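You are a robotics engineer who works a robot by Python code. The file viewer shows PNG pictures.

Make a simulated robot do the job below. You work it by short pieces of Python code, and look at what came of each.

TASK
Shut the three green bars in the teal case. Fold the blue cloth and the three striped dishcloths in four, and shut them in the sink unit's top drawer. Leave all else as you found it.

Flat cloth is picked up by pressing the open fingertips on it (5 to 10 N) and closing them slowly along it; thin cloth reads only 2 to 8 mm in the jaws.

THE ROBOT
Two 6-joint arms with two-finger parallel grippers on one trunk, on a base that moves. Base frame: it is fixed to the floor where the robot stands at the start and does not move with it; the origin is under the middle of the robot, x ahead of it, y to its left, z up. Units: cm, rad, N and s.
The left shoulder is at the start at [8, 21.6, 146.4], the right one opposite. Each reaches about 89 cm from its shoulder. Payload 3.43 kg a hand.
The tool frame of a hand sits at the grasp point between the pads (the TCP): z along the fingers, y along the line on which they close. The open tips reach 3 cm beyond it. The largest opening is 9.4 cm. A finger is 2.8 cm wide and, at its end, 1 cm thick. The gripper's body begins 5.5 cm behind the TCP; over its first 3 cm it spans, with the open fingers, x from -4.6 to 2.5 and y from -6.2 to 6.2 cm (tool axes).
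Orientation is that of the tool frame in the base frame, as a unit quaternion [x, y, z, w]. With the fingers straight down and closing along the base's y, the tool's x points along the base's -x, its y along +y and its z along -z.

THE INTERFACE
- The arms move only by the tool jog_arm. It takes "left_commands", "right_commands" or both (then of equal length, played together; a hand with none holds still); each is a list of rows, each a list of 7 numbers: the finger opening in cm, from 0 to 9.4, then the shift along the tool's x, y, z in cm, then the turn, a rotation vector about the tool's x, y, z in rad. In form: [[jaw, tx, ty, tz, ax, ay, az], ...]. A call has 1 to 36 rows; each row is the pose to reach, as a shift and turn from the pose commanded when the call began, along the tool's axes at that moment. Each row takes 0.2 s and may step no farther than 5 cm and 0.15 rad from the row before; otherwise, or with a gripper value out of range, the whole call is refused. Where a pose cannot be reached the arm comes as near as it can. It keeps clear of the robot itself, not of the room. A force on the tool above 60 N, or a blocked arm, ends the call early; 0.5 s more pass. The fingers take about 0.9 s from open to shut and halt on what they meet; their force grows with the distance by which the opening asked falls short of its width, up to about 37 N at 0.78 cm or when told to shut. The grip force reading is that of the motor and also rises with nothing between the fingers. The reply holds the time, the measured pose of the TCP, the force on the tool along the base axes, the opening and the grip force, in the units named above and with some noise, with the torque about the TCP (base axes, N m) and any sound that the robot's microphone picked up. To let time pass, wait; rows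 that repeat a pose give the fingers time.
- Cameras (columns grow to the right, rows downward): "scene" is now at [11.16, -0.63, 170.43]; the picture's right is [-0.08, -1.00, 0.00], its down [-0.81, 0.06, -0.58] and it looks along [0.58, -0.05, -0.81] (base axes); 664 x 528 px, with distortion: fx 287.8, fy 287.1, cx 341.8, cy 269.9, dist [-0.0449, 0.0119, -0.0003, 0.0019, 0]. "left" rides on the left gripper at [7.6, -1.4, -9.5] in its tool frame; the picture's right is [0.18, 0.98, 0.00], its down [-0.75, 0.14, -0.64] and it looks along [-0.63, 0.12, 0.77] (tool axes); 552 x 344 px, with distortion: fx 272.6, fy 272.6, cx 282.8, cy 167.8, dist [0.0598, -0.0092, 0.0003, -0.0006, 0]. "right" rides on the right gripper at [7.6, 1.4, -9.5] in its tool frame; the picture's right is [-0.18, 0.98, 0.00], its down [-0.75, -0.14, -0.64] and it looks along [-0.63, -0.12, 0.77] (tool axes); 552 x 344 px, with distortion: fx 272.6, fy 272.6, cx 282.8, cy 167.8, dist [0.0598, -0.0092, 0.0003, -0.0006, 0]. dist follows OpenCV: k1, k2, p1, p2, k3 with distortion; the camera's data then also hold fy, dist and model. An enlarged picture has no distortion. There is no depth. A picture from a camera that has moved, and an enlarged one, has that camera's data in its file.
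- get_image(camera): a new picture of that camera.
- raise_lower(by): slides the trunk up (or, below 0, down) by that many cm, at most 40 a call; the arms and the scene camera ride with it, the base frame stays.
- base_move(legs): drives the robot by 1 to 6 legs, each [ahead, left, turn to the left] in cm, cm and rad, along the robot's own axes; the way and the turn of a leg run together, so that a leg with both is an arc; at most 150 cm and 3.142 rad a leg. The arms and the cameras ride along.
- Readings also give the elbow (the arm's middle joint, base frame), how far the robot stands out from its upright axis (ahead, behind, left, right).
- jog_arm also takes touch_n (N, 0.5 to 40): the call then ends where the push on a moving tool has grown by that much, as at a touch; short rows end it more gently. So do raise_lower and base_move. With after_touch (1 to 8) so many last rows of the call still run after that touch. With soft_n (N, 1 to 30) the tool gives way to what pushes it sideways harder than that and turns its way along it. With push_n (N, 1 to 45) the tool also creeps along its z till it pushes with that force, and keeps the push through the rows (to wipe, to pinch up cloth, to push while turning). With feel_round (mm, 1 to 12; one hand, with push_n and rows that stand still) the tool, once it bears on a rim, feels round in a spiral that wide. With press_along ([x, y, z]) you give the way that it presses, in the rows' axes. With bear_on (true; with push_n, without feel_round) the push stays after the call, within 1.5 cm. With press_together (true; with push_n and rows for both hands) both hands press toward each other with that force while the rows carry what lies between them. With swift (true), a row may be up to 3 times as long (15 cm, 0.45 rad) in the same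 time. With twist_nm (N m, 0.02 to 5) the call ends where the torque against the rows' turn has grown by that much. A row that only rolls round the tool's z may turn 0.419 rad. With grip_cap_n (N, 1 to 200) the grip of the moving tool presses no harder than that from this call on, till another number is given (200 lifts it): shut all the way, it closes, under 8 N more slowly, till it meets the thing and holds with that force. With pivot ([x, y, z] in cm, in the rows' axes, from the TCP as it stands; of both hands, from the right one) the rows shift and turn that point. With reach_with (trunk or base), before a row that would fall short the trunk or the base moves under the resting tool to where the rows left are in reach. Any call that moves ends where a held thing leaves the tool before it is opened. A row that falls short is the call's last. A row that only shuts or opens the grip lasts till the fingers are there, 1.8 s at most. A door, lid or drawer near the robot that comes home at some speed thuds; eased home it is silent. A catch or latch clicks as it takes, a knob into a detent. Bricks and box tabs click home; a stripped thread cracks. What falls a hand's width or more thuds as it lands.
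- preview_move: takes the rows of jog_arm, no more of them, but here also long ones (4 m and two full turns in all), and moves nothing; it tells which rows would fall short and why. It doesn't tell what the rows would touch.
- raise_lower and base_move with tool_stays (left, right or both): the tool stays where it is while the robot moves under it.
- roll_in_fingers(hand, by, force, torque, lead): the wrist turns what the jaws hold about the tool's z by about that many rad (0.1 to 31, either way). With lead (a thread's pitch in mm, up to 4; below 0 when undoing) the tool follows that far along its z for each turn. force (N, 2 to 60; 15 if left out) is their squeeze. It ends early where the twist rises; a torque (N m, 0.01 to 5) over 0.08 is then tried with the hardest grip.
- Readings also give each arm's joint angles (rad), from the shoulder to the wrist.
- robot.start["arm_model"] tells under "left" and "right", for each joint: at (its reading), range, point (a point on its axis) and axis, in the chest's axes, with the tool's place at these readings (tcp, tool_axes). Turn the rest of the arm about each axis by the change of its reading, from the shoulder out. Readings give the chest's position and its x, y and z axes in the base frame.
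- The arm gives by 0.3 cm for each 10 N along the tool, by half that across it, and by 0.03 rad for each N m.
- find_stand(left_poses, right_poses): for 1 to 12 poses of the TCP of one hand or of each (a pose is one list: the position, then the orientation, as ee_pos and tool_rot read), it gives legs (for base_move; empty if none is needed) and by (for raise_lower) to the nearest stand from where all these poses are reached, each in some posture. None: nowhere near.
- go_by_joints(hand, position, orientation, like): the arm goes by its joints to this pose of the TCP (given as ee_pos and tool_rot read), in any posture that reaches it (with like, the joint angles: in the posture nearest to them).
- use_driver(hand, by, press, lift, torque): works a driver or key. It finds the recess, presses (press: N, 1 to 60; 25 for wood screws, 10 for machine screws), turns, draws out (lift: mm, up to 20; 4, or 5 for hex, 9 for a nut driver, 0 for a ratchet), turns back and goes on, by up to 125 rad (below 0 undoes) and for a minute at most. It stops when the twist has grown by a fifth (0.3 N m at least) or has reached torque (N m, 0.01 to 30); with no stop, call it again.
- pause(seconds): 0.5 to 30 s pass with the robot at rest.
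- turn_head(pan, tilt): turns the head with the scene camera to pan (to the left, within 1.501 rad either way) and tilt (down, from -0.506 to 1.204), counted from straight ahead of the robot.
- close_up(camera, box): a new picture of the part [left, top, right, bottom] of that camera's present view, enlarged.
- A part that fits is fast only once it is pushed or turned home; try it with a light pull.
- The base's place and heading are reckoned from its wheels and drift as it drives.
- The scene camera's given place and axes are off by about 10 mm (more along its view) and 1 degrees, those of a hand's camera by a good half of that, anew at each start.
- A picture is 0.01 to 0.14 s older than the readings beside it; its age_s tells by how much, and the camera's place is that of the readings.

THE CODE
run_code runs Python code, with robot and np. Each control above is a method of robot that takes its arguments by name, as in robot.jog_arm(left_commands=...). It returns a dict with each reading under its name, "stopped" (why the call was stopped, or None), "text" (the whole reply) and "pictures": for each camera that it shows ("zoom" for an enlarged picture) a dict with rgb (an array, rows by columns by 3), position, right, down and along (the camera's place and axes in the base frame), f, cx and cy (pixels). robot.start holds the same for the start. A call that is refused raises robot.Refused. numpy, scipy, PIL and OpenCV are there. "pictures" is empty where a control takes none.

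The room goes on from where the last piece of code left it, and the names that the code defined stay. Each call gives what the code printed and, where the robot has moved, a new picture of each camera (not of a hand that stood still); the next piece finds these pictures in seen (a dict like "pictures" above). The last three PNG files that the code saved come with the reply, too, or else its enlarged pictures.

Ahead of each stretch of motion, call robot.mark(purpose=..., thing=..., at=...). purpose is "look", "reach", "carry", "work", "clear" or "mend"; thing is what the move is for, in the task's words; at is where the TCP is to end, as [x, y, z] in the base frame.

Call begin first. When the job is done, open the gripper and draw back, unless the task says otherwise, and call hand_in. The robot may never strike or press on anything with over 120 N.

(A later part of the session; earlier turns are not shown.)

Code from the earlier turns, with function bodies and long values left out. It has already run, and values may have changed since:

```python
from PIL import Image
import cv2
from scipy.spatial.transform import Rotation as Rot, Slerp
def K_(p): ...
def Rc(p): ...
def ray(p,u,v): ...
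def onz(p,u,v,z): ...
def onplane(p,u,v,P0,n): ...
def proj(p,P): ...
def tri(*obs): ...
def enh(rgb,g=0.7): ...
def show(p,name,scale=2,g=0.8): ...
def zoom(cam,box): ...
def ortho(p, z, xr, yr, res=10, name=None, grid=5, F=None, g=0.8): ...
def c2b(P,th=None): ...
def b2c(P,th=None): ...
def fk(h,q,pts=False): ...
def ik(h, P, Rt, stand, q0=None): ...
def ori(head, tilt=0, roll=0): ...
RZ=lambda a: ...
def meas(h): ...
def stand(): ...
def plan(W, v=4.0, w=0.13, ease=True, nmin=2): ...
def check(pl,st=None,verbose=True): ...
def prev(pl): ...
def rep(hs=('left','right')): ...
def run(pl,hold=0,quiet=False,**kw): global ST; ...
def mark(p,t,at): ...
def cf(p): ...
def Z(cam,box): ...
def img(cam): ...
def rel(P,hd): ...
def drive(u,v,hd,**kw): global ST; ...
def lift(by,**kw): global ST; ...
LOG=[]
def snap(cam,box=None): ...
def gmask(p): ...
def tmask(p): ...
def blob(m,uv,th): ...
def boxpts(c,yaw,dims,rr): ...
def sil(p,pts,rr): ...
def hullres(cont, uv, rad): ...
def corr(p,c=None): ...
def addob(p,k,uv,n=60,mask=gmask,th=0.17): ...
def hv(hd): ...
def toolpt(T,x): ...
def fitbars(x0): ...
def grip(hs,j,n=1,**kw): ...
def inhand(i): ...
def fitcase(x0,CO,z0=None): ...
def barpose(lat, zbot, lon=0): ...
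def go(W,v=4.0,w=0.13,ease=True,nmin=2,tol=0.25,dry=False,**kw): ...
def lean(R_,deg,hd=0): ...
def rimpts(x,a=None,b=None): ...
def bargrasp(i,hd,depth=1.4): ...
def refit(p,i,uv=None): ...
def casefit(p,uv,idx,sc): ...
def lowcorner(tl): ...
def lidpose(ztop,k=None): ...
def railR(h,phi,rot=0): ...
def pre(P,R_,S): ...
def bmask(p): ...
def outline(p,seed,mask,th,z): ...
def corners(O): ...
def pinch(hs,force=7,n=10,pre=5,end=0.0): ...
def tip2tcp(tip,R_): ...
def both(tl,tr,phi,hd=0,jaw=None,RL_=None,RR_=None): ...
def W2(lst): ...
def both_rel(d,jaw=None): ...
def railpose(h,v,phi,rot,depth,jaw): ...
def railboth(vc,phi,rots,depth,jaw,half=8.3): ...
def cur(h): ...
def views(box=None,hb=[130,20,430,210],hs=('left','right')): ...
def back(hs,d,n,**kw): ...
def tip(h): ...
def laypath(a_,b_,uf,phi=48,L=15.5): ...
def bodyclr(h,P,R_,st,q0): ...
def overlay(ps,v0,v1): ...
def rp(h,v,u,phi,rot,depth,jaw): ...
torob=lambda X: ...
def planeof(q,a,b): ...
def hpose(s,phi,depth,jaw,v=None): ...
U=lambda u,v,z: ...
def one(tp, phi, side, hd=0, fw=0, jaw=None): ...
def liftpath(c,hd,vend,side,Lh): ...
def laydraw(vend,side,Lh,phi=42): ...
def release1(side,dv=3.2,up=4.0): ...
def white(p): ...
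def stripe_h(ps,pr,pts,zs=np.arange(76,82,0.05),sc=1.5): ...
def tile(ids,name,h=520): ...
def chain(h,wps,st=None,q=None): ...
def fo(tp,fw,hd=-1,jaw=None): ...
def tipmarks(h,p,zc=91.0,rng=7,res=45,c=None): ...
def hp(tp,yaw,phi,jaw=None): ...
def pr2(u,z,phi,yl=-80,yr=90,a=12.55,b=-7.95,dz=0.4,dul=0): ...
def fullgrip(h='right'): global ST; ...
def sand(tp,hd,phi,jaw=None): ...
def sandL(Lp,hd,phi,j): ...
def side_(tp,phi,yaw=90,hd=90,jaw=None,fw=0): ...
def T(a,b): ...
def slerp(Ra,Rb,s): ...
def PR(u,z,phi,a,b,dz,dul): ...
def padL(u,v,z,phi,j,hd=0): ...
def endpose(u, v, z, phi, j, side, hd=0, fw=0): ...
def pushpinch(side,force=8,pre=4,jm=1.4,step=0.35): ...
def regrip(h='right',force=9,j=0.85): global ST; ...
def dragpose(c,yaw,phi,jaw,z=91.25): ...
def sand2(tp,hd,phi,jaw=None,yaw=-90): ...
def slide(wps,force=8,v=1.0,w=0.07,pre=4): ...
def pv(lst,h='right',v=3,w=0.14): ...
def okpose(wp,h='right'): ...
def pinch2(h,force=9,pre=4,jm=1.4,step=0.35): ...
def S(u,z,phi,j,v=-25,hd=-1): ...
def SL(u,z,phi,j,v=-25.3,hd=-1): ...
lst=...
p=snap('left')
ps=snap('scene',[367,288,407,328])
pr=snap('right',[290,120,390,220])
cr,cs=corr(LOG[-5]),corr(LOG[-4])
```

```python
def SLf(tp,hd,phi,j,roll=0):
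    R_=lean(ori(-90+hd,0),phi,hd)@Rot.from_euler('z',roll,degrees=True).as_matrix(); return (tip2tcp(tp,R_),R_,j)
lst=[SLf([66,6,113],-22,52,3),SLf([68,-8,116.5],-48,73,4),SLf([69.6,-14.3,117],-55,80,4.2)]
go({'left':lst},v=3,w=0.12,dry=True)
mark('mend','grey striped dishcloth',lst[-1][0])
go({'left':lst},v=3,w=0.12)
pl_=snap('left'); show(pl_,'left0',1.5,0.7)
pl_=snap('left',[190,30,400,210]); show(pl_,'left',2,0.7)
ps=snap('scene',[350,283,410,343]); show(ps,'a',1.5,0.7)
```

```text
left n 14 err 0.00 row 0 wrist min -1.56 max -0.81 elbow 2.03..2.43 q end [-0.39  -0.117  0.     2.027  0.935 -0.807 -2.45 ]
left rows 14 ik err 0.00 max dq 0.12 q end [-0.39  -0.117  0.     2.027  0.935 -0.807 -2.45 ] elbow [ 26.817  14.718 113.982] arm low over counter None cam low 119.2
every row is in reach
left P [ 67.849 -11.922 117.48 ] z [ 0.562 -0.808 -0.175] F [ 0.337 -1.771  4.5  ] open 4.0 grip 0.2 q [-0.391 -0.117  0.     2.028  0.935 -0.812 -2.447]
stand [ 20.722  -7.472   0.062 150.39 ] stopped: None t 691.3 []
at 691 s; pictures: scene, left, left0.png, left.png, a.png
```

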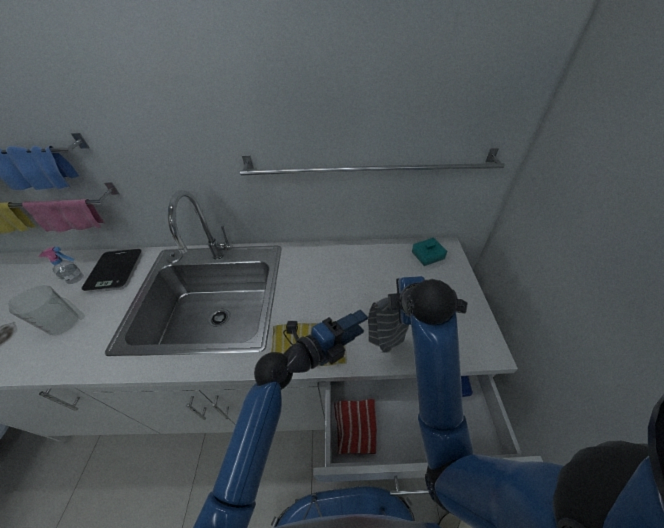

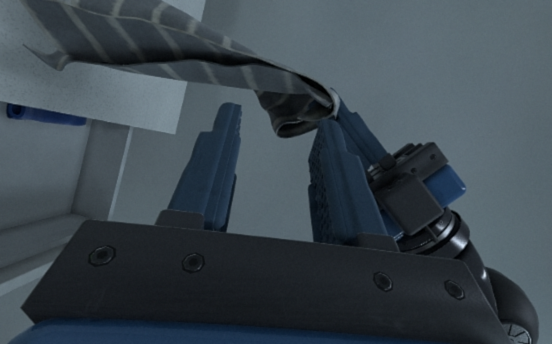

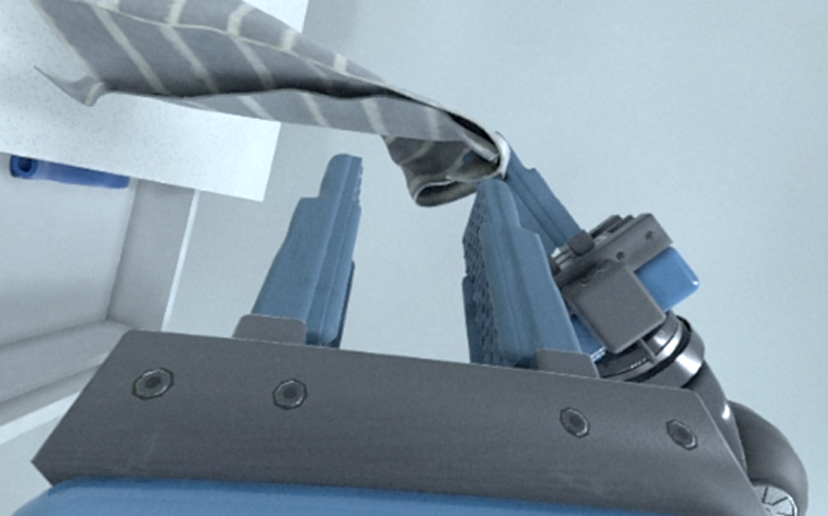

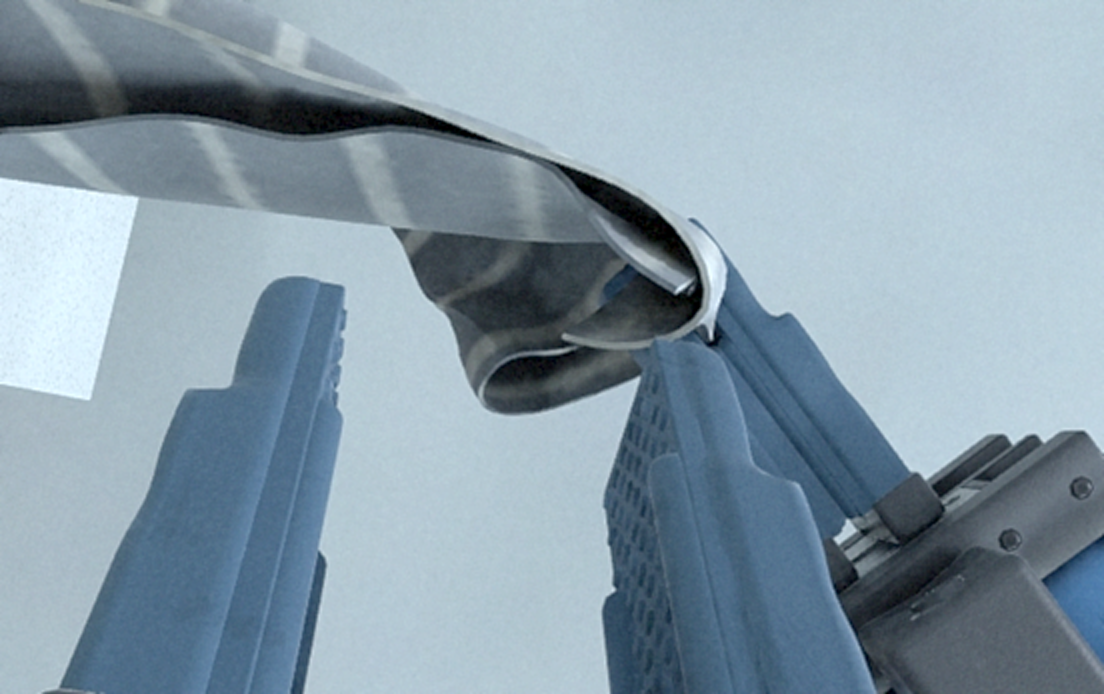

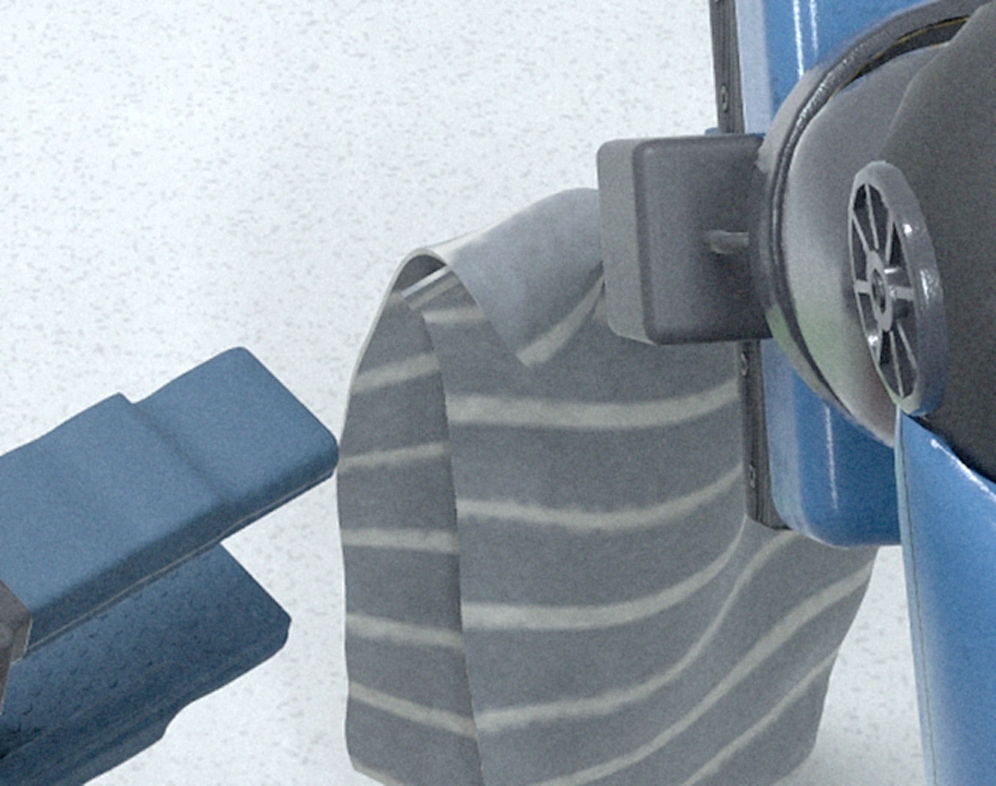

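```python
cs,cl=corr(ps),corr(pl_)
def T(a,b): X,e=tri((cs,a[0]/1.5,a[1]/1.5),(cl,b[0]/2,b[1]/2)); return np.round(X,2),e
print('tip',T((529,366),(562,338)))
print('near corner',T((402,294),(688,293)))
def curve3(ptsL,ptsS,rng=(5,25)):
    S_=np.array(ptsS,float); S_=np.vstack([np.linspace(S_[i],S_[i+1],30) for i in range(len(S_)-1)])
    for x,y in ptsL:
        o,r=ray(cl,x/2,y/2); X=o+np.linspace(*rng,400)[:,None]*r; uv=proj(cs,X)*1.5
        D=np.linalg.norm(uv[:,None]-S_[None],axis=2); i=np.unravel_index(np.argmin(D),D.shape); print((x,y),np.round(X[i[0]],2),round(D[i],1))
curve3([(610,346),(655,345),(695,322),(706,285),(690,240),(640,195),(560,160)],[(529,366),(490,315),(460,275),(428,250),(400,265),(375,320),(352,385)])
print('top edge'); curve3([(590,315),(615,290)],[(529,366),(565,335),(603,290)])
print(tip('right'),tip('left'))
```

```text
tip (array([ 71.22, -19.11, 117.93]), [0.15, 0.15])
near corner (array([ 71.97, -16.7 , 119.58]), [0.0, 0.0])
(610, 346) [ 71.13 -18.82 118.7 ] 0.4
(655, 345) [ 70.95 -15.87 119.21] 0.8
(695, 322) [ 71.48 -16.2  119.74] 0.2
(706, 285) [ 72.13 -16.54 119.8 ] 0.6
(690, 240) [ 72.81 -16.89 119.41] 0.1
(640, 195) [ 73.5  -17.66 118.5 ] 1.0
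(560, 160) [ 73.92 -18.38 117.05] 0.8
top edge
(590, 315) [ 71.7  -19.67 118.24] 0.7
(615, 290) [ 72.39 -20.46 118.61] 0.8
[ 74. -24. 119.] [ 69.6 -14.3 117. ]
at 691 s; pictures: none, as the robot has not moved
```

```python
def HL(tp,hd,phi,j): 
    R_=lean(ori(hd,0),phi,hd); return (tip2tcp(tp,R_),R_,j)
T0=np.array([71.3,-19.15,117.8]); hd=-57; d=hv(hd); yv=hv(hd+90)
pre=T0-3.0*d-0.25*yv+[0,0,-0.1]
lst=[HL(pre,hd,85,3.0)]
go({'left':lst},v=2,w=0.14,dry=True)
go({'left':lst},v=2,w=0.14)
pl_=snap('left',[190,30,400,210]); show(pl_,'left',2,0.6)
ps=snap('scene',[350,283,410,343]); show(ps,'a',1.5,0.7)
```

```text
left n 13 err 0.00 row 12 wrist min -0.81 max -0.72 elbow 1.97..2.03 q end [-0.44  -0.098  0.     1.966  1.061 -0.72  -0.993]
left rows 13 ik err 0.00 max dq 0.13 q end [-0.44  -0.098  0.     1.966  1.061 -0.72  -0.993] elbow [ 27.482  14.488 113.979] arm low over counter None cam low 111.2
every row is in reach
left P [ 67.721 -14.29  117.99 ] z [ 0.542 -0.836 -0.085] F [ 2.721 -4.055  1.5  ] open 3.1 grip 0.1 q [-0.442 -0.101  0.     1.969  1.063 -0.719 -0.995]
stand [ 20.723  -7.462   0.062 150.39 ] stopped: None t 694.6 []
at 695 s; pictures: scene, left, left.png, a.png
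```

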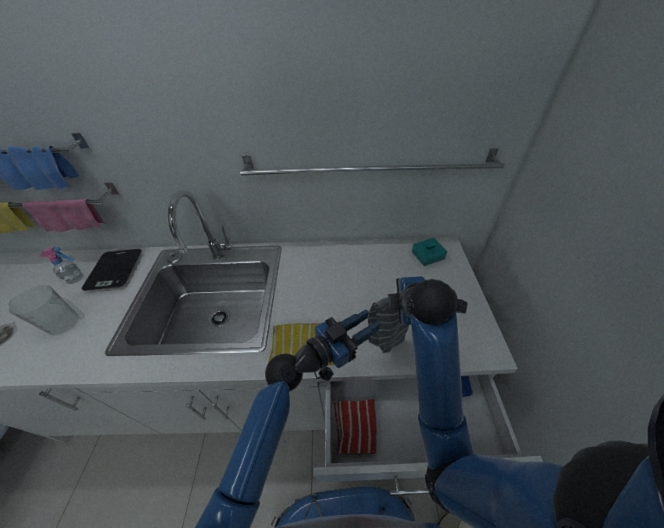

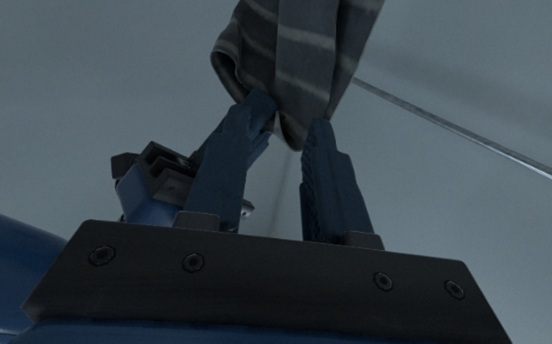

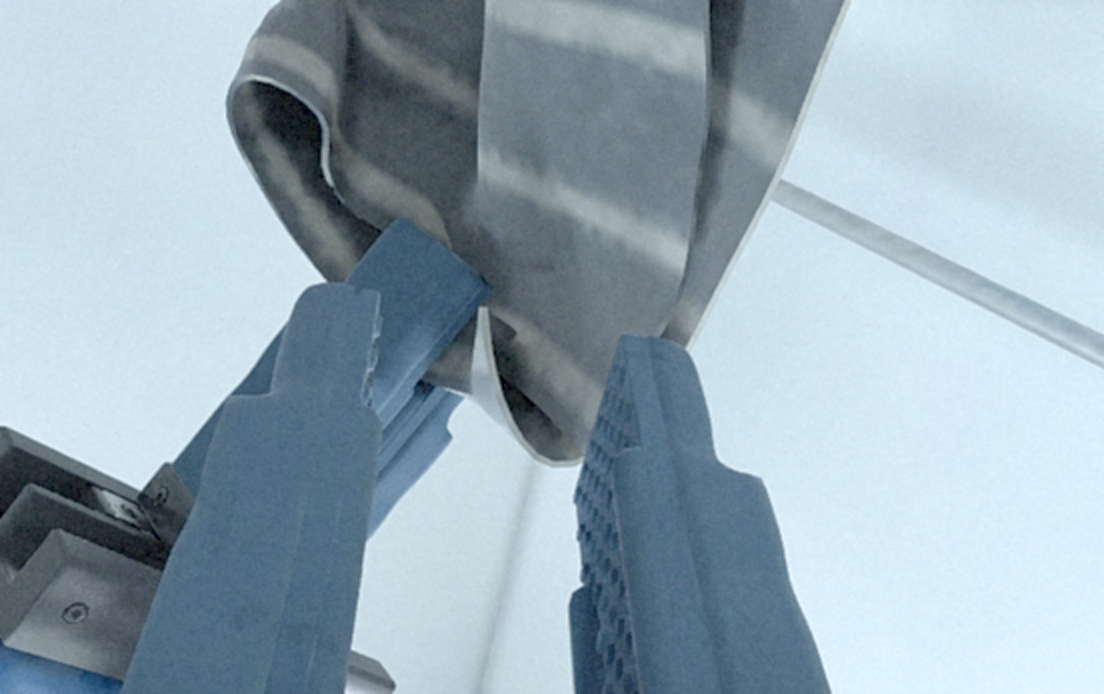

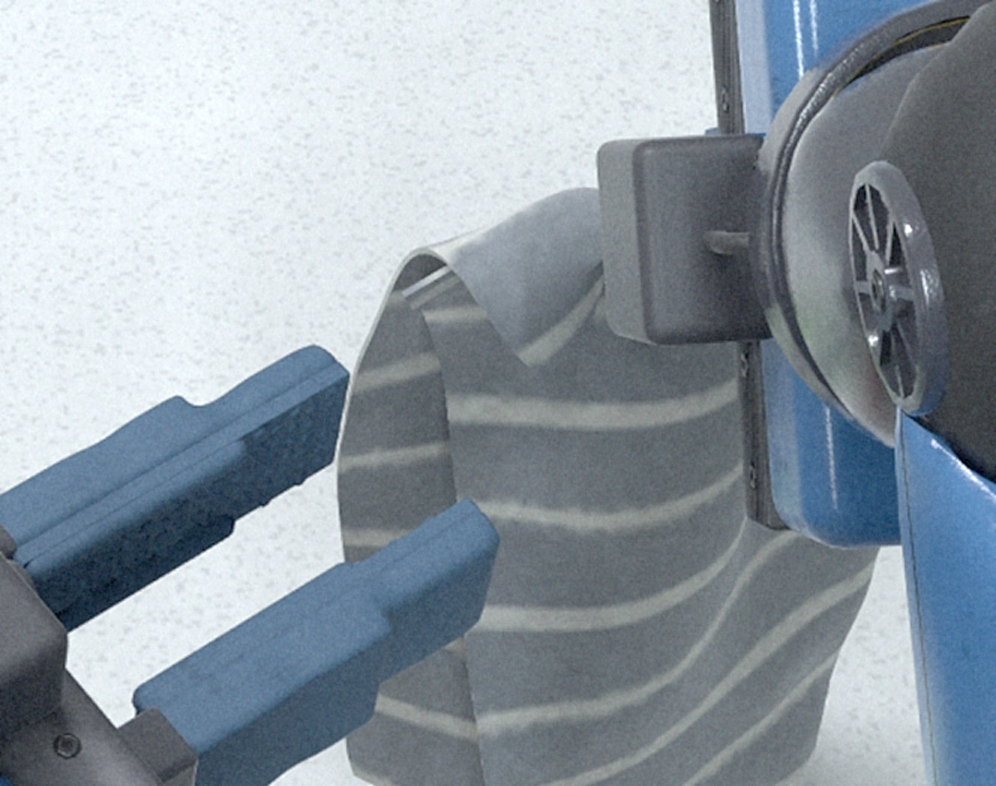

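```python
tp=T0+1.9*d-0.2*yv+[0,0,0.2]
go({'left':[HL(pre+2.5*d,hd,85,2.8),HL(tp,hd,85,2.6)]},v=1.2)
pl_=snap('left',[190,30,400,210]); show(pl_,'left',2,0.6)
ps=snap('scene',[350,283,410,343]); show(ps,'a',1.5,0.7)
```

```text
left P [ 70.422 -18.342 118.29 ] z [ 0.542 -0.836 -0.085] F [ 0.385 -2.79   1.3  ] open 2.81 grip 0.0 q [-0.52   0.014  0.     1.857  0.991 -0.656 -0.932]
stand [ 20.713  -7.461   0.062 150.39 ] stopped: None t 696.2 []
at 697 s; pictures: scene, left, left.png, a.png
```

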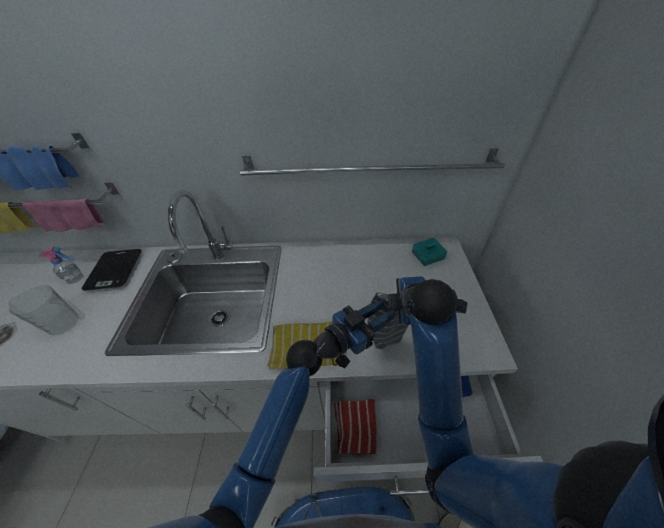

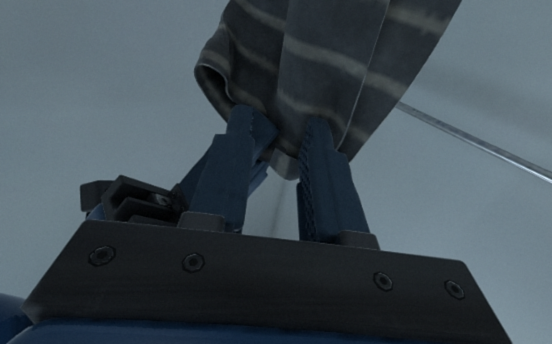

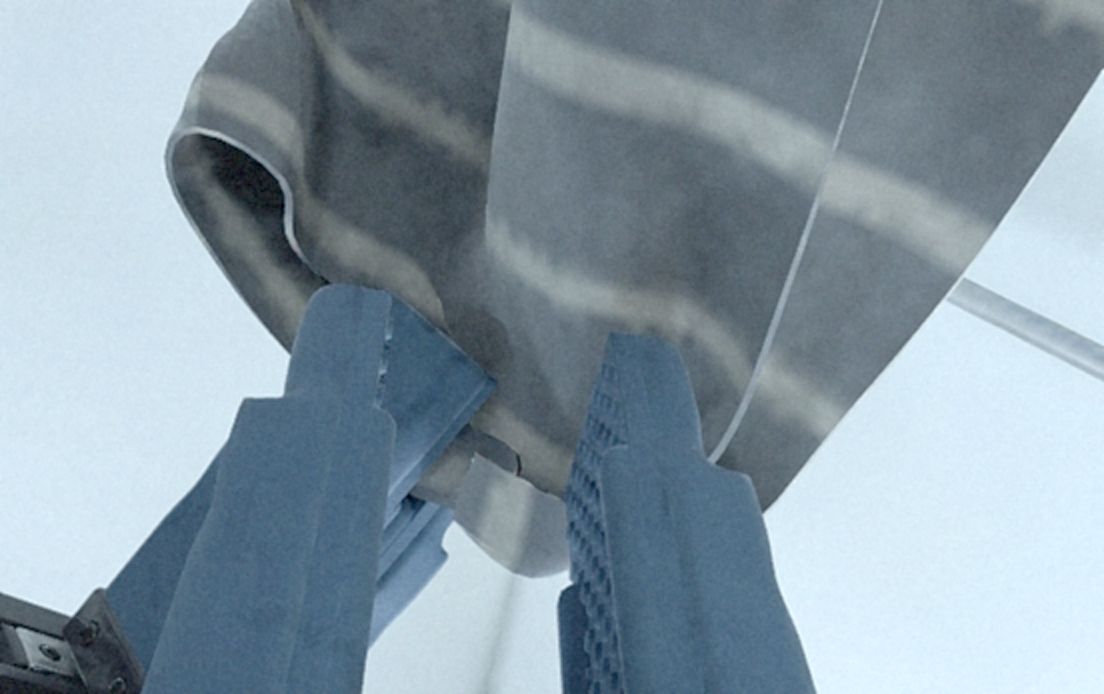

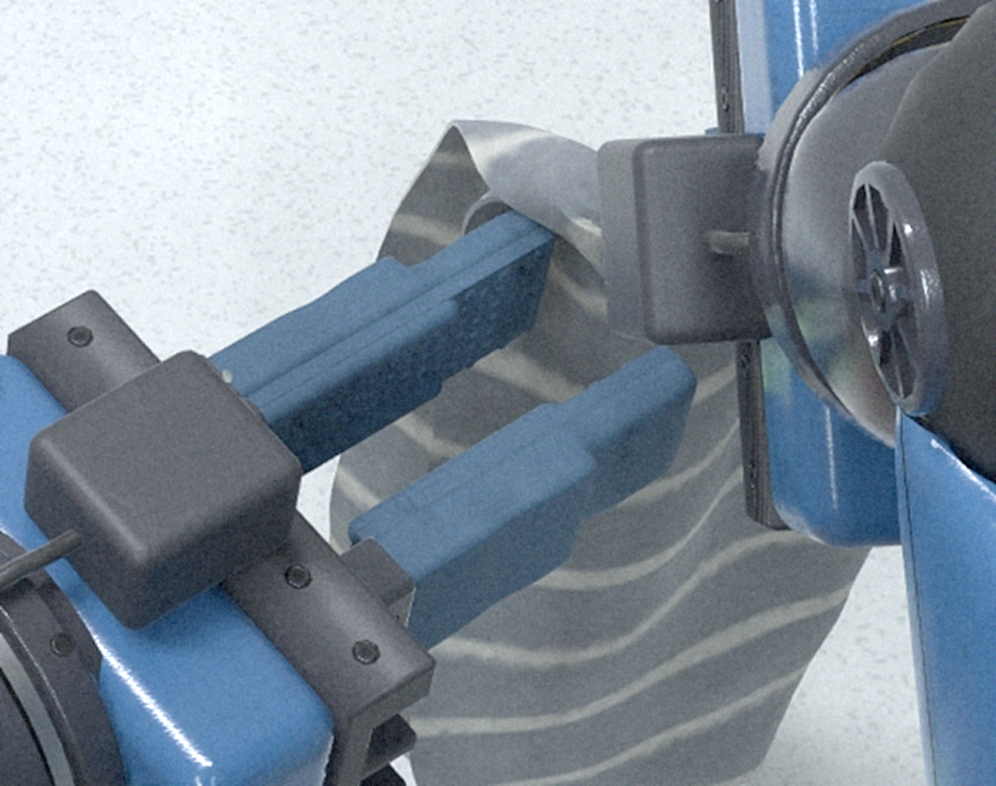

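```python
tp2=tp+[0,0,-1.7]-0.6*yv-0.5*d
go({'left':[HL(tp2,hd,85,2.8)]},v=0.7)
pl_=snap('left',[190,30,400,210]); show(pl_,'left',2,0.6)
ps=snap('scene',[350,283,410,343]); show(ps,'a',1.5,0.7)
```

```text
left P [ 69.614 -18.27  116.51 ] z [ 0.542 -0.836 -0.085] F [ 1.356 -1.724  4.1  ] open 2.81 grip 0.0 q [-0.529 -0.014  0.     1.833  1.042 -0.621 -0.998]
stand [ 20.712  -7.471   0.062 150.39 ] stopped: None t 698.6 []
at 699 s; pictures: scene, left, left.png, a.png
```

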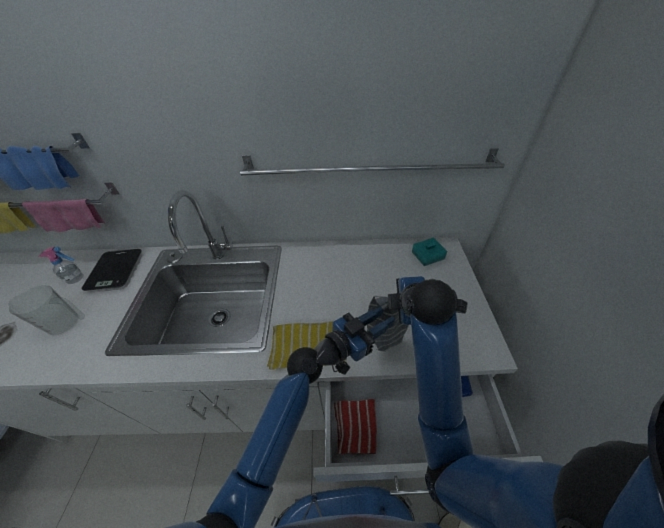

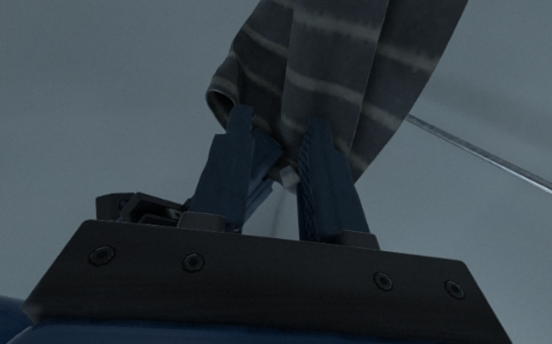

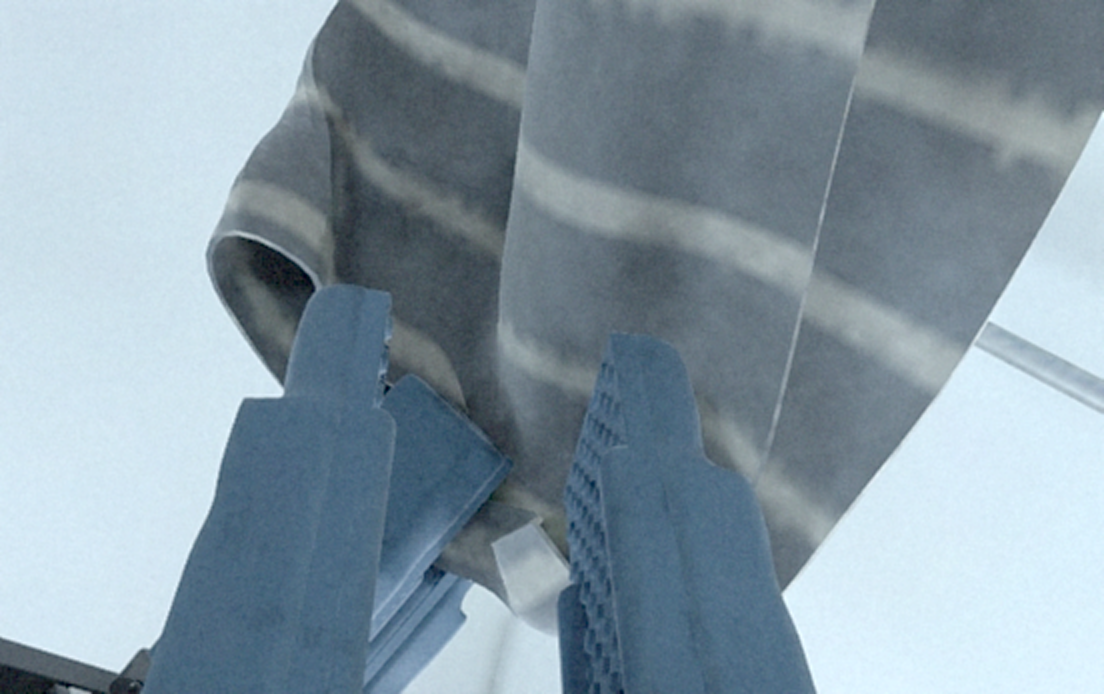

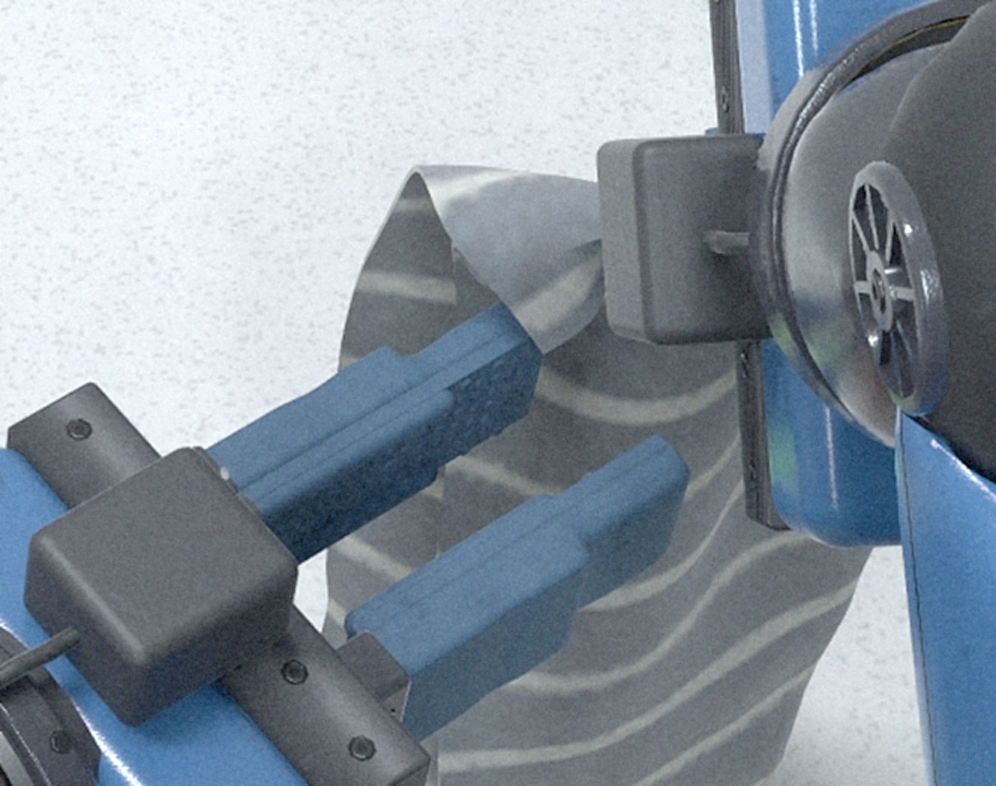

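```python
P,R_=cur('left')
Rr=[one([75,-24,120.5],38,-1,90),one([77.5,-24,123.5],38,-1,90),one([80,-24,126],38,-1,90)]
Ll=[HL(tip('left')-4.5*d+[0,0,-0.5],hd,84,3.2),HL([71.5,-11.5,111],-64,78,3.5),HL([76.5,-10.5,105.5],-70,72,3.6)]
go({'left':Ll,'right':Rr},v=2.2,w=0.12,dry=True)
mark('mend','grey striped dishcloth',Ll[-1][0])
go({'left':Ll,'right':Rr},v=2.2,w=0.12)
pl_=snap('left'); show(pl_,'left',1.9,0.7)
ps=snap('scene',[345,265,425,345]); show(ps,'a',1.6,0.7)
pr=snap('right'); show(pr,'right',1.5,0.7)
```

```text
left n 11 err 0.00 row 8 wrist min -1.16 max -0.63 elbow 1.43..1.93 q end [-0.159  0.172  0.     1.434  1.21  -1.16  -1.388]
right n 11 err 0.00 row 1 wrist min -1.98 max -1.83 elbow 2.25..2.37 q end [-0.064  0.396  0.     2.247 -0.085 -1.983 -1.505]
left rows 11 ik err 0.00 max dq 0.11 q end [-0.159  0.172  0.     1.434  1.21  -1.16  -1.388] elbow [ 37.132  13.587 115.333] arm low over counter 112.8 cam low 102.1
right rows 11 ik err 0.00 max dq 0.04 q end [-0.064  0.396  0.     2.247 -0.085 -1.983 -1.505] elbow [ 47.262 -26.316 118.401] arm low over counter 141.5 cam low 129.0
every row is in reach
left P [ 75.435  -7.867 106.48 ] z [ 0.326 -0.893 -0.31 ] F [ 1.844 -2.506  2.2  ] open 3.5 grip 0.1 q [-0.161  0.169  0.     1.442  1.206 -1.161 -1.381]
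right P [ 78.021 -23.979 128.42 ] z [ 0.618  0.002 -0.786] F [-4.184  1.749  0.9  ] open 0.35 grip 16.3 q [-0.065  0.394  0.     2.253 -0.082 -1.986 -1.51 ]
stand [ 20.701  -7.479   0.062 150.39 ] stopped: None t 702.1 []
at 703 s; pictures: scene, right, left, left.png, a.png, right.png
```

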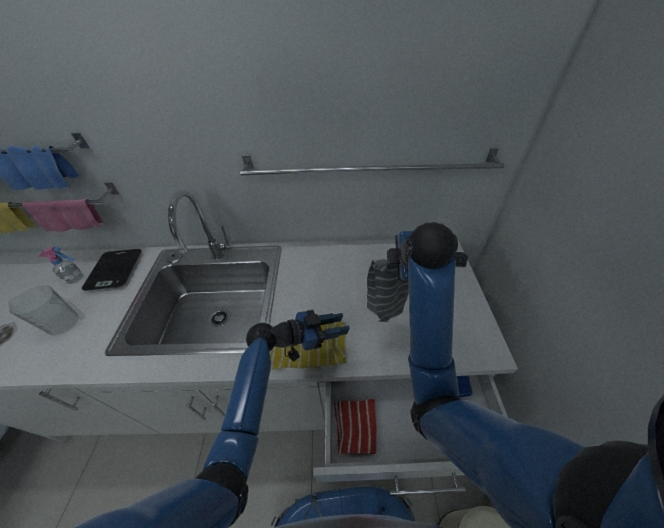

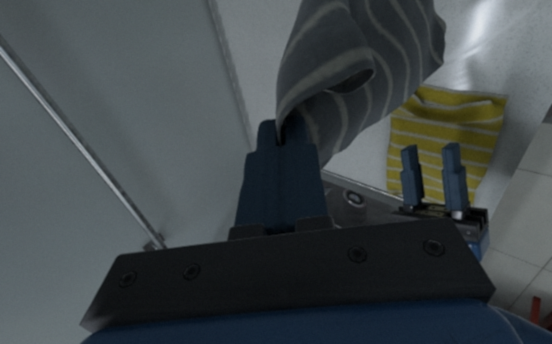

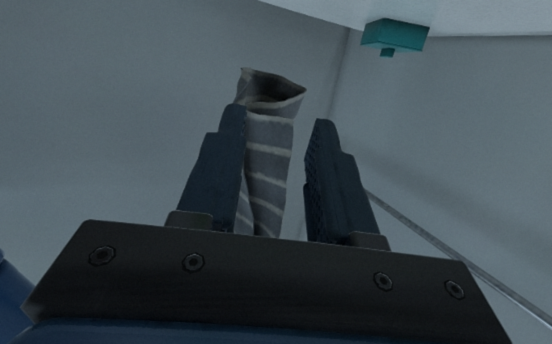

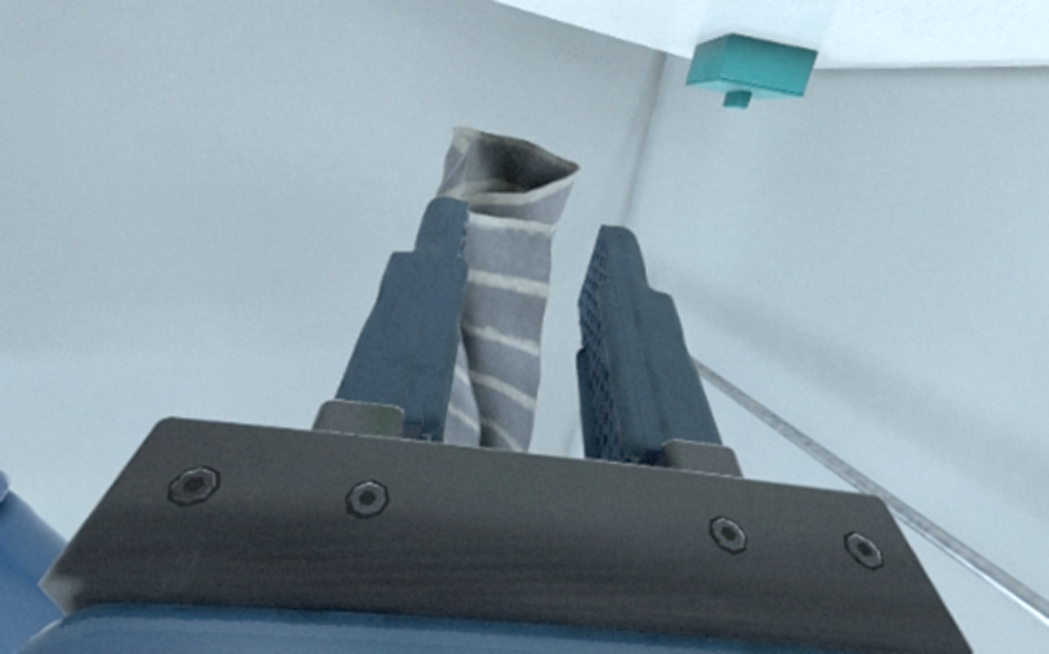

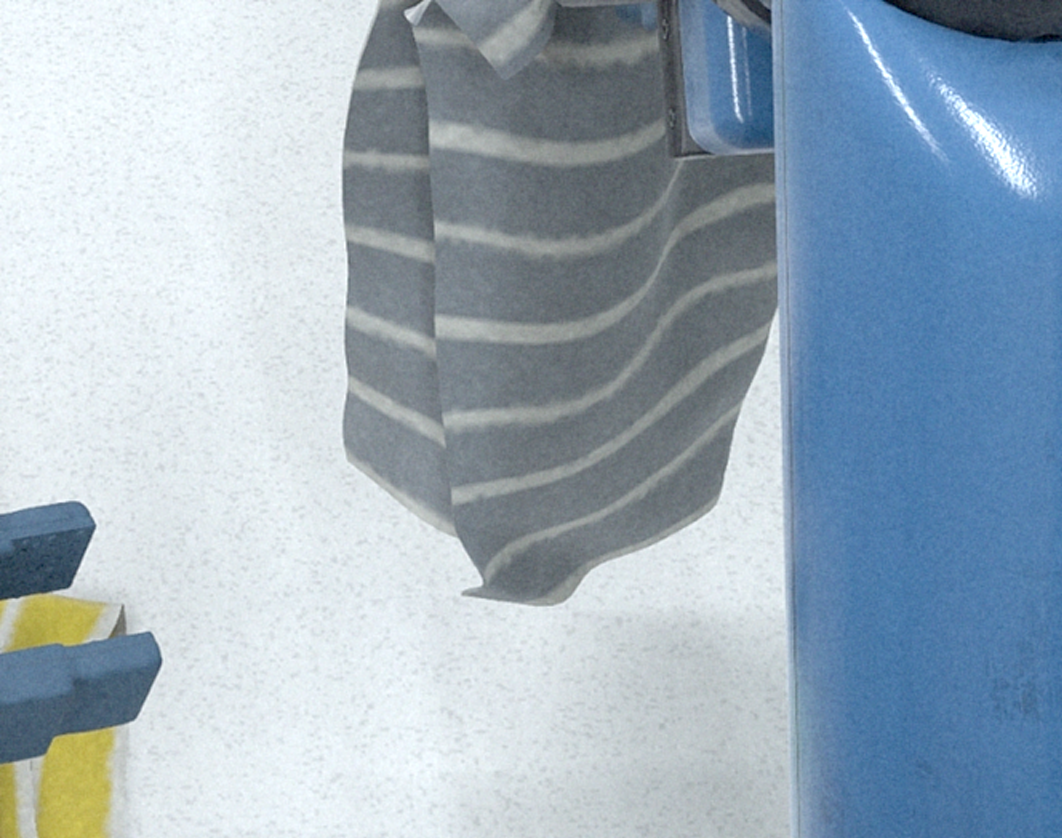

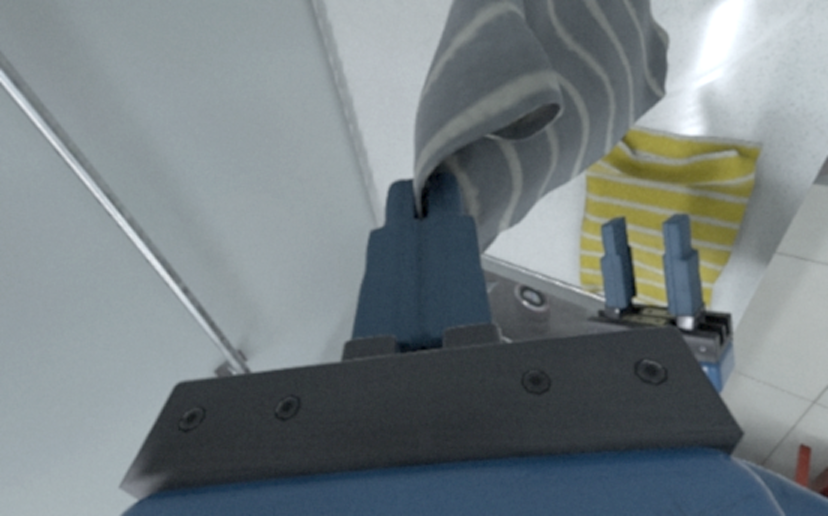

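```python
pl_=snap('left',[215,50,335,170]); show(pl_,'left',2.4,0.6)
cs=corr(ps); cl=corr(pl_)
im=cv2.resize(enh(pl_['rgb'],0.6),None,fx=2.4,fy=2.4,interpolation=cv2.INTER_CUBIC)
for (x,y),c in [((347,457),(255,0,0)),((462,593),(0,255,0)),((717,505),(0,0,255)),((560,603),(255,255,0)),((450,530),(255,0,255))]:
    o,r=ray(cs,x/1.6,y/1.6); 
    zs=np.arange(99,109.1,1); X=np.array([o+r*(z-o[2])/r[2] for z in zs]); uv=proj(cl,X)*2.4
    cv2.polylines(im,[uv.astype(np.int32)],False,c,1)
    for z,q in zip(zs,uv): cv2.circle(im,tuple(q.astype(int)),3,c,-1); cv2.putText(im,'%d'%z,tuple(q.astype(int)+[4,0]),0,0.4,c,1)
Image.fromarray(im).save('b.png')
```

```text
at 703 s; pictures: left.png, b.png
```

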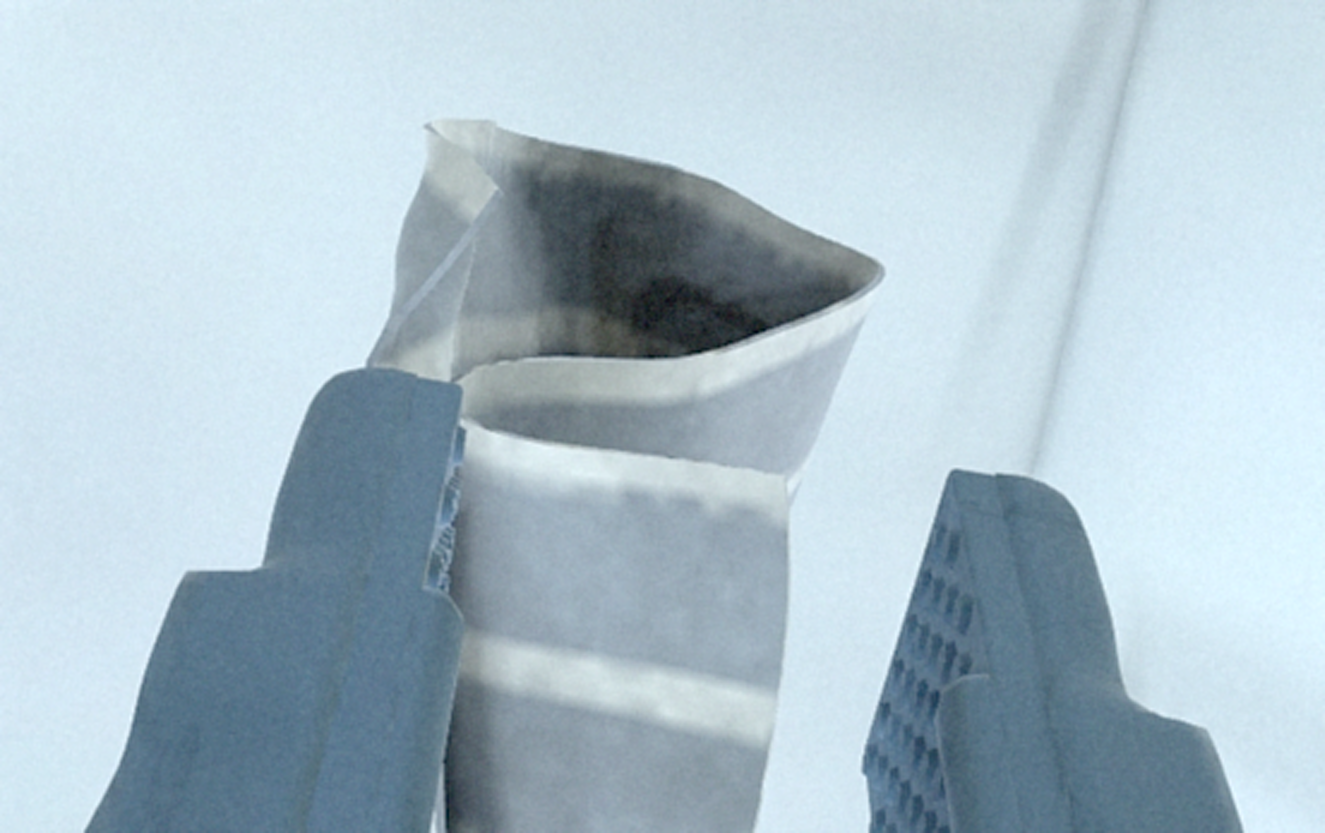

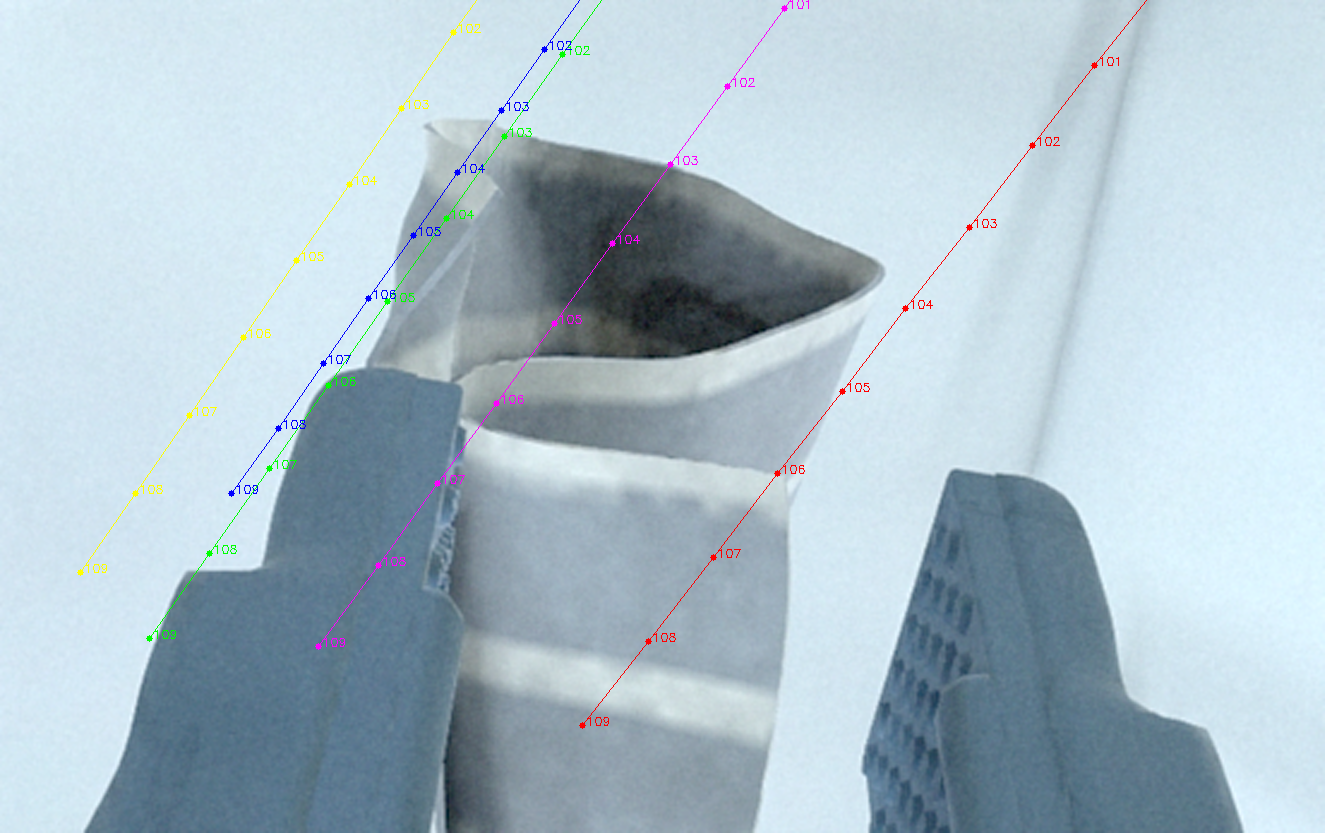

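```python
s0=snap('scene'); show(s0,'a',1.5)
s1=snap('scene',[335,230,480,400]); show(s1,'b',1.6)
l1=snap('left'); show(l1,'c',2)
rep()
```

```text
left P [ 75.435  -7.867 106.48 ] z [ 0.326 -0.893 -0.31 ] F [ 1.844 -2.506  2.2  ] open 3.5 grip 0.1 q [-0.161  0.169  0.     1.442  1.206 -1.161 -1.381]
right P [ 78.021 -23.979 128.42 ] z [ 0.618  0.002 -0.786] F [-4.184  1.749  0.9  ] open 0.35 grip 16.3 q [-0.065  0.394  0.     2.253 -0.082 -1.986 -1.51 ]
stand [ 20.701  -7.479   0.062 150.39 ] stopped: None t 702.1 []
at 703 s; pictures: a.png, b.png, c.png
```

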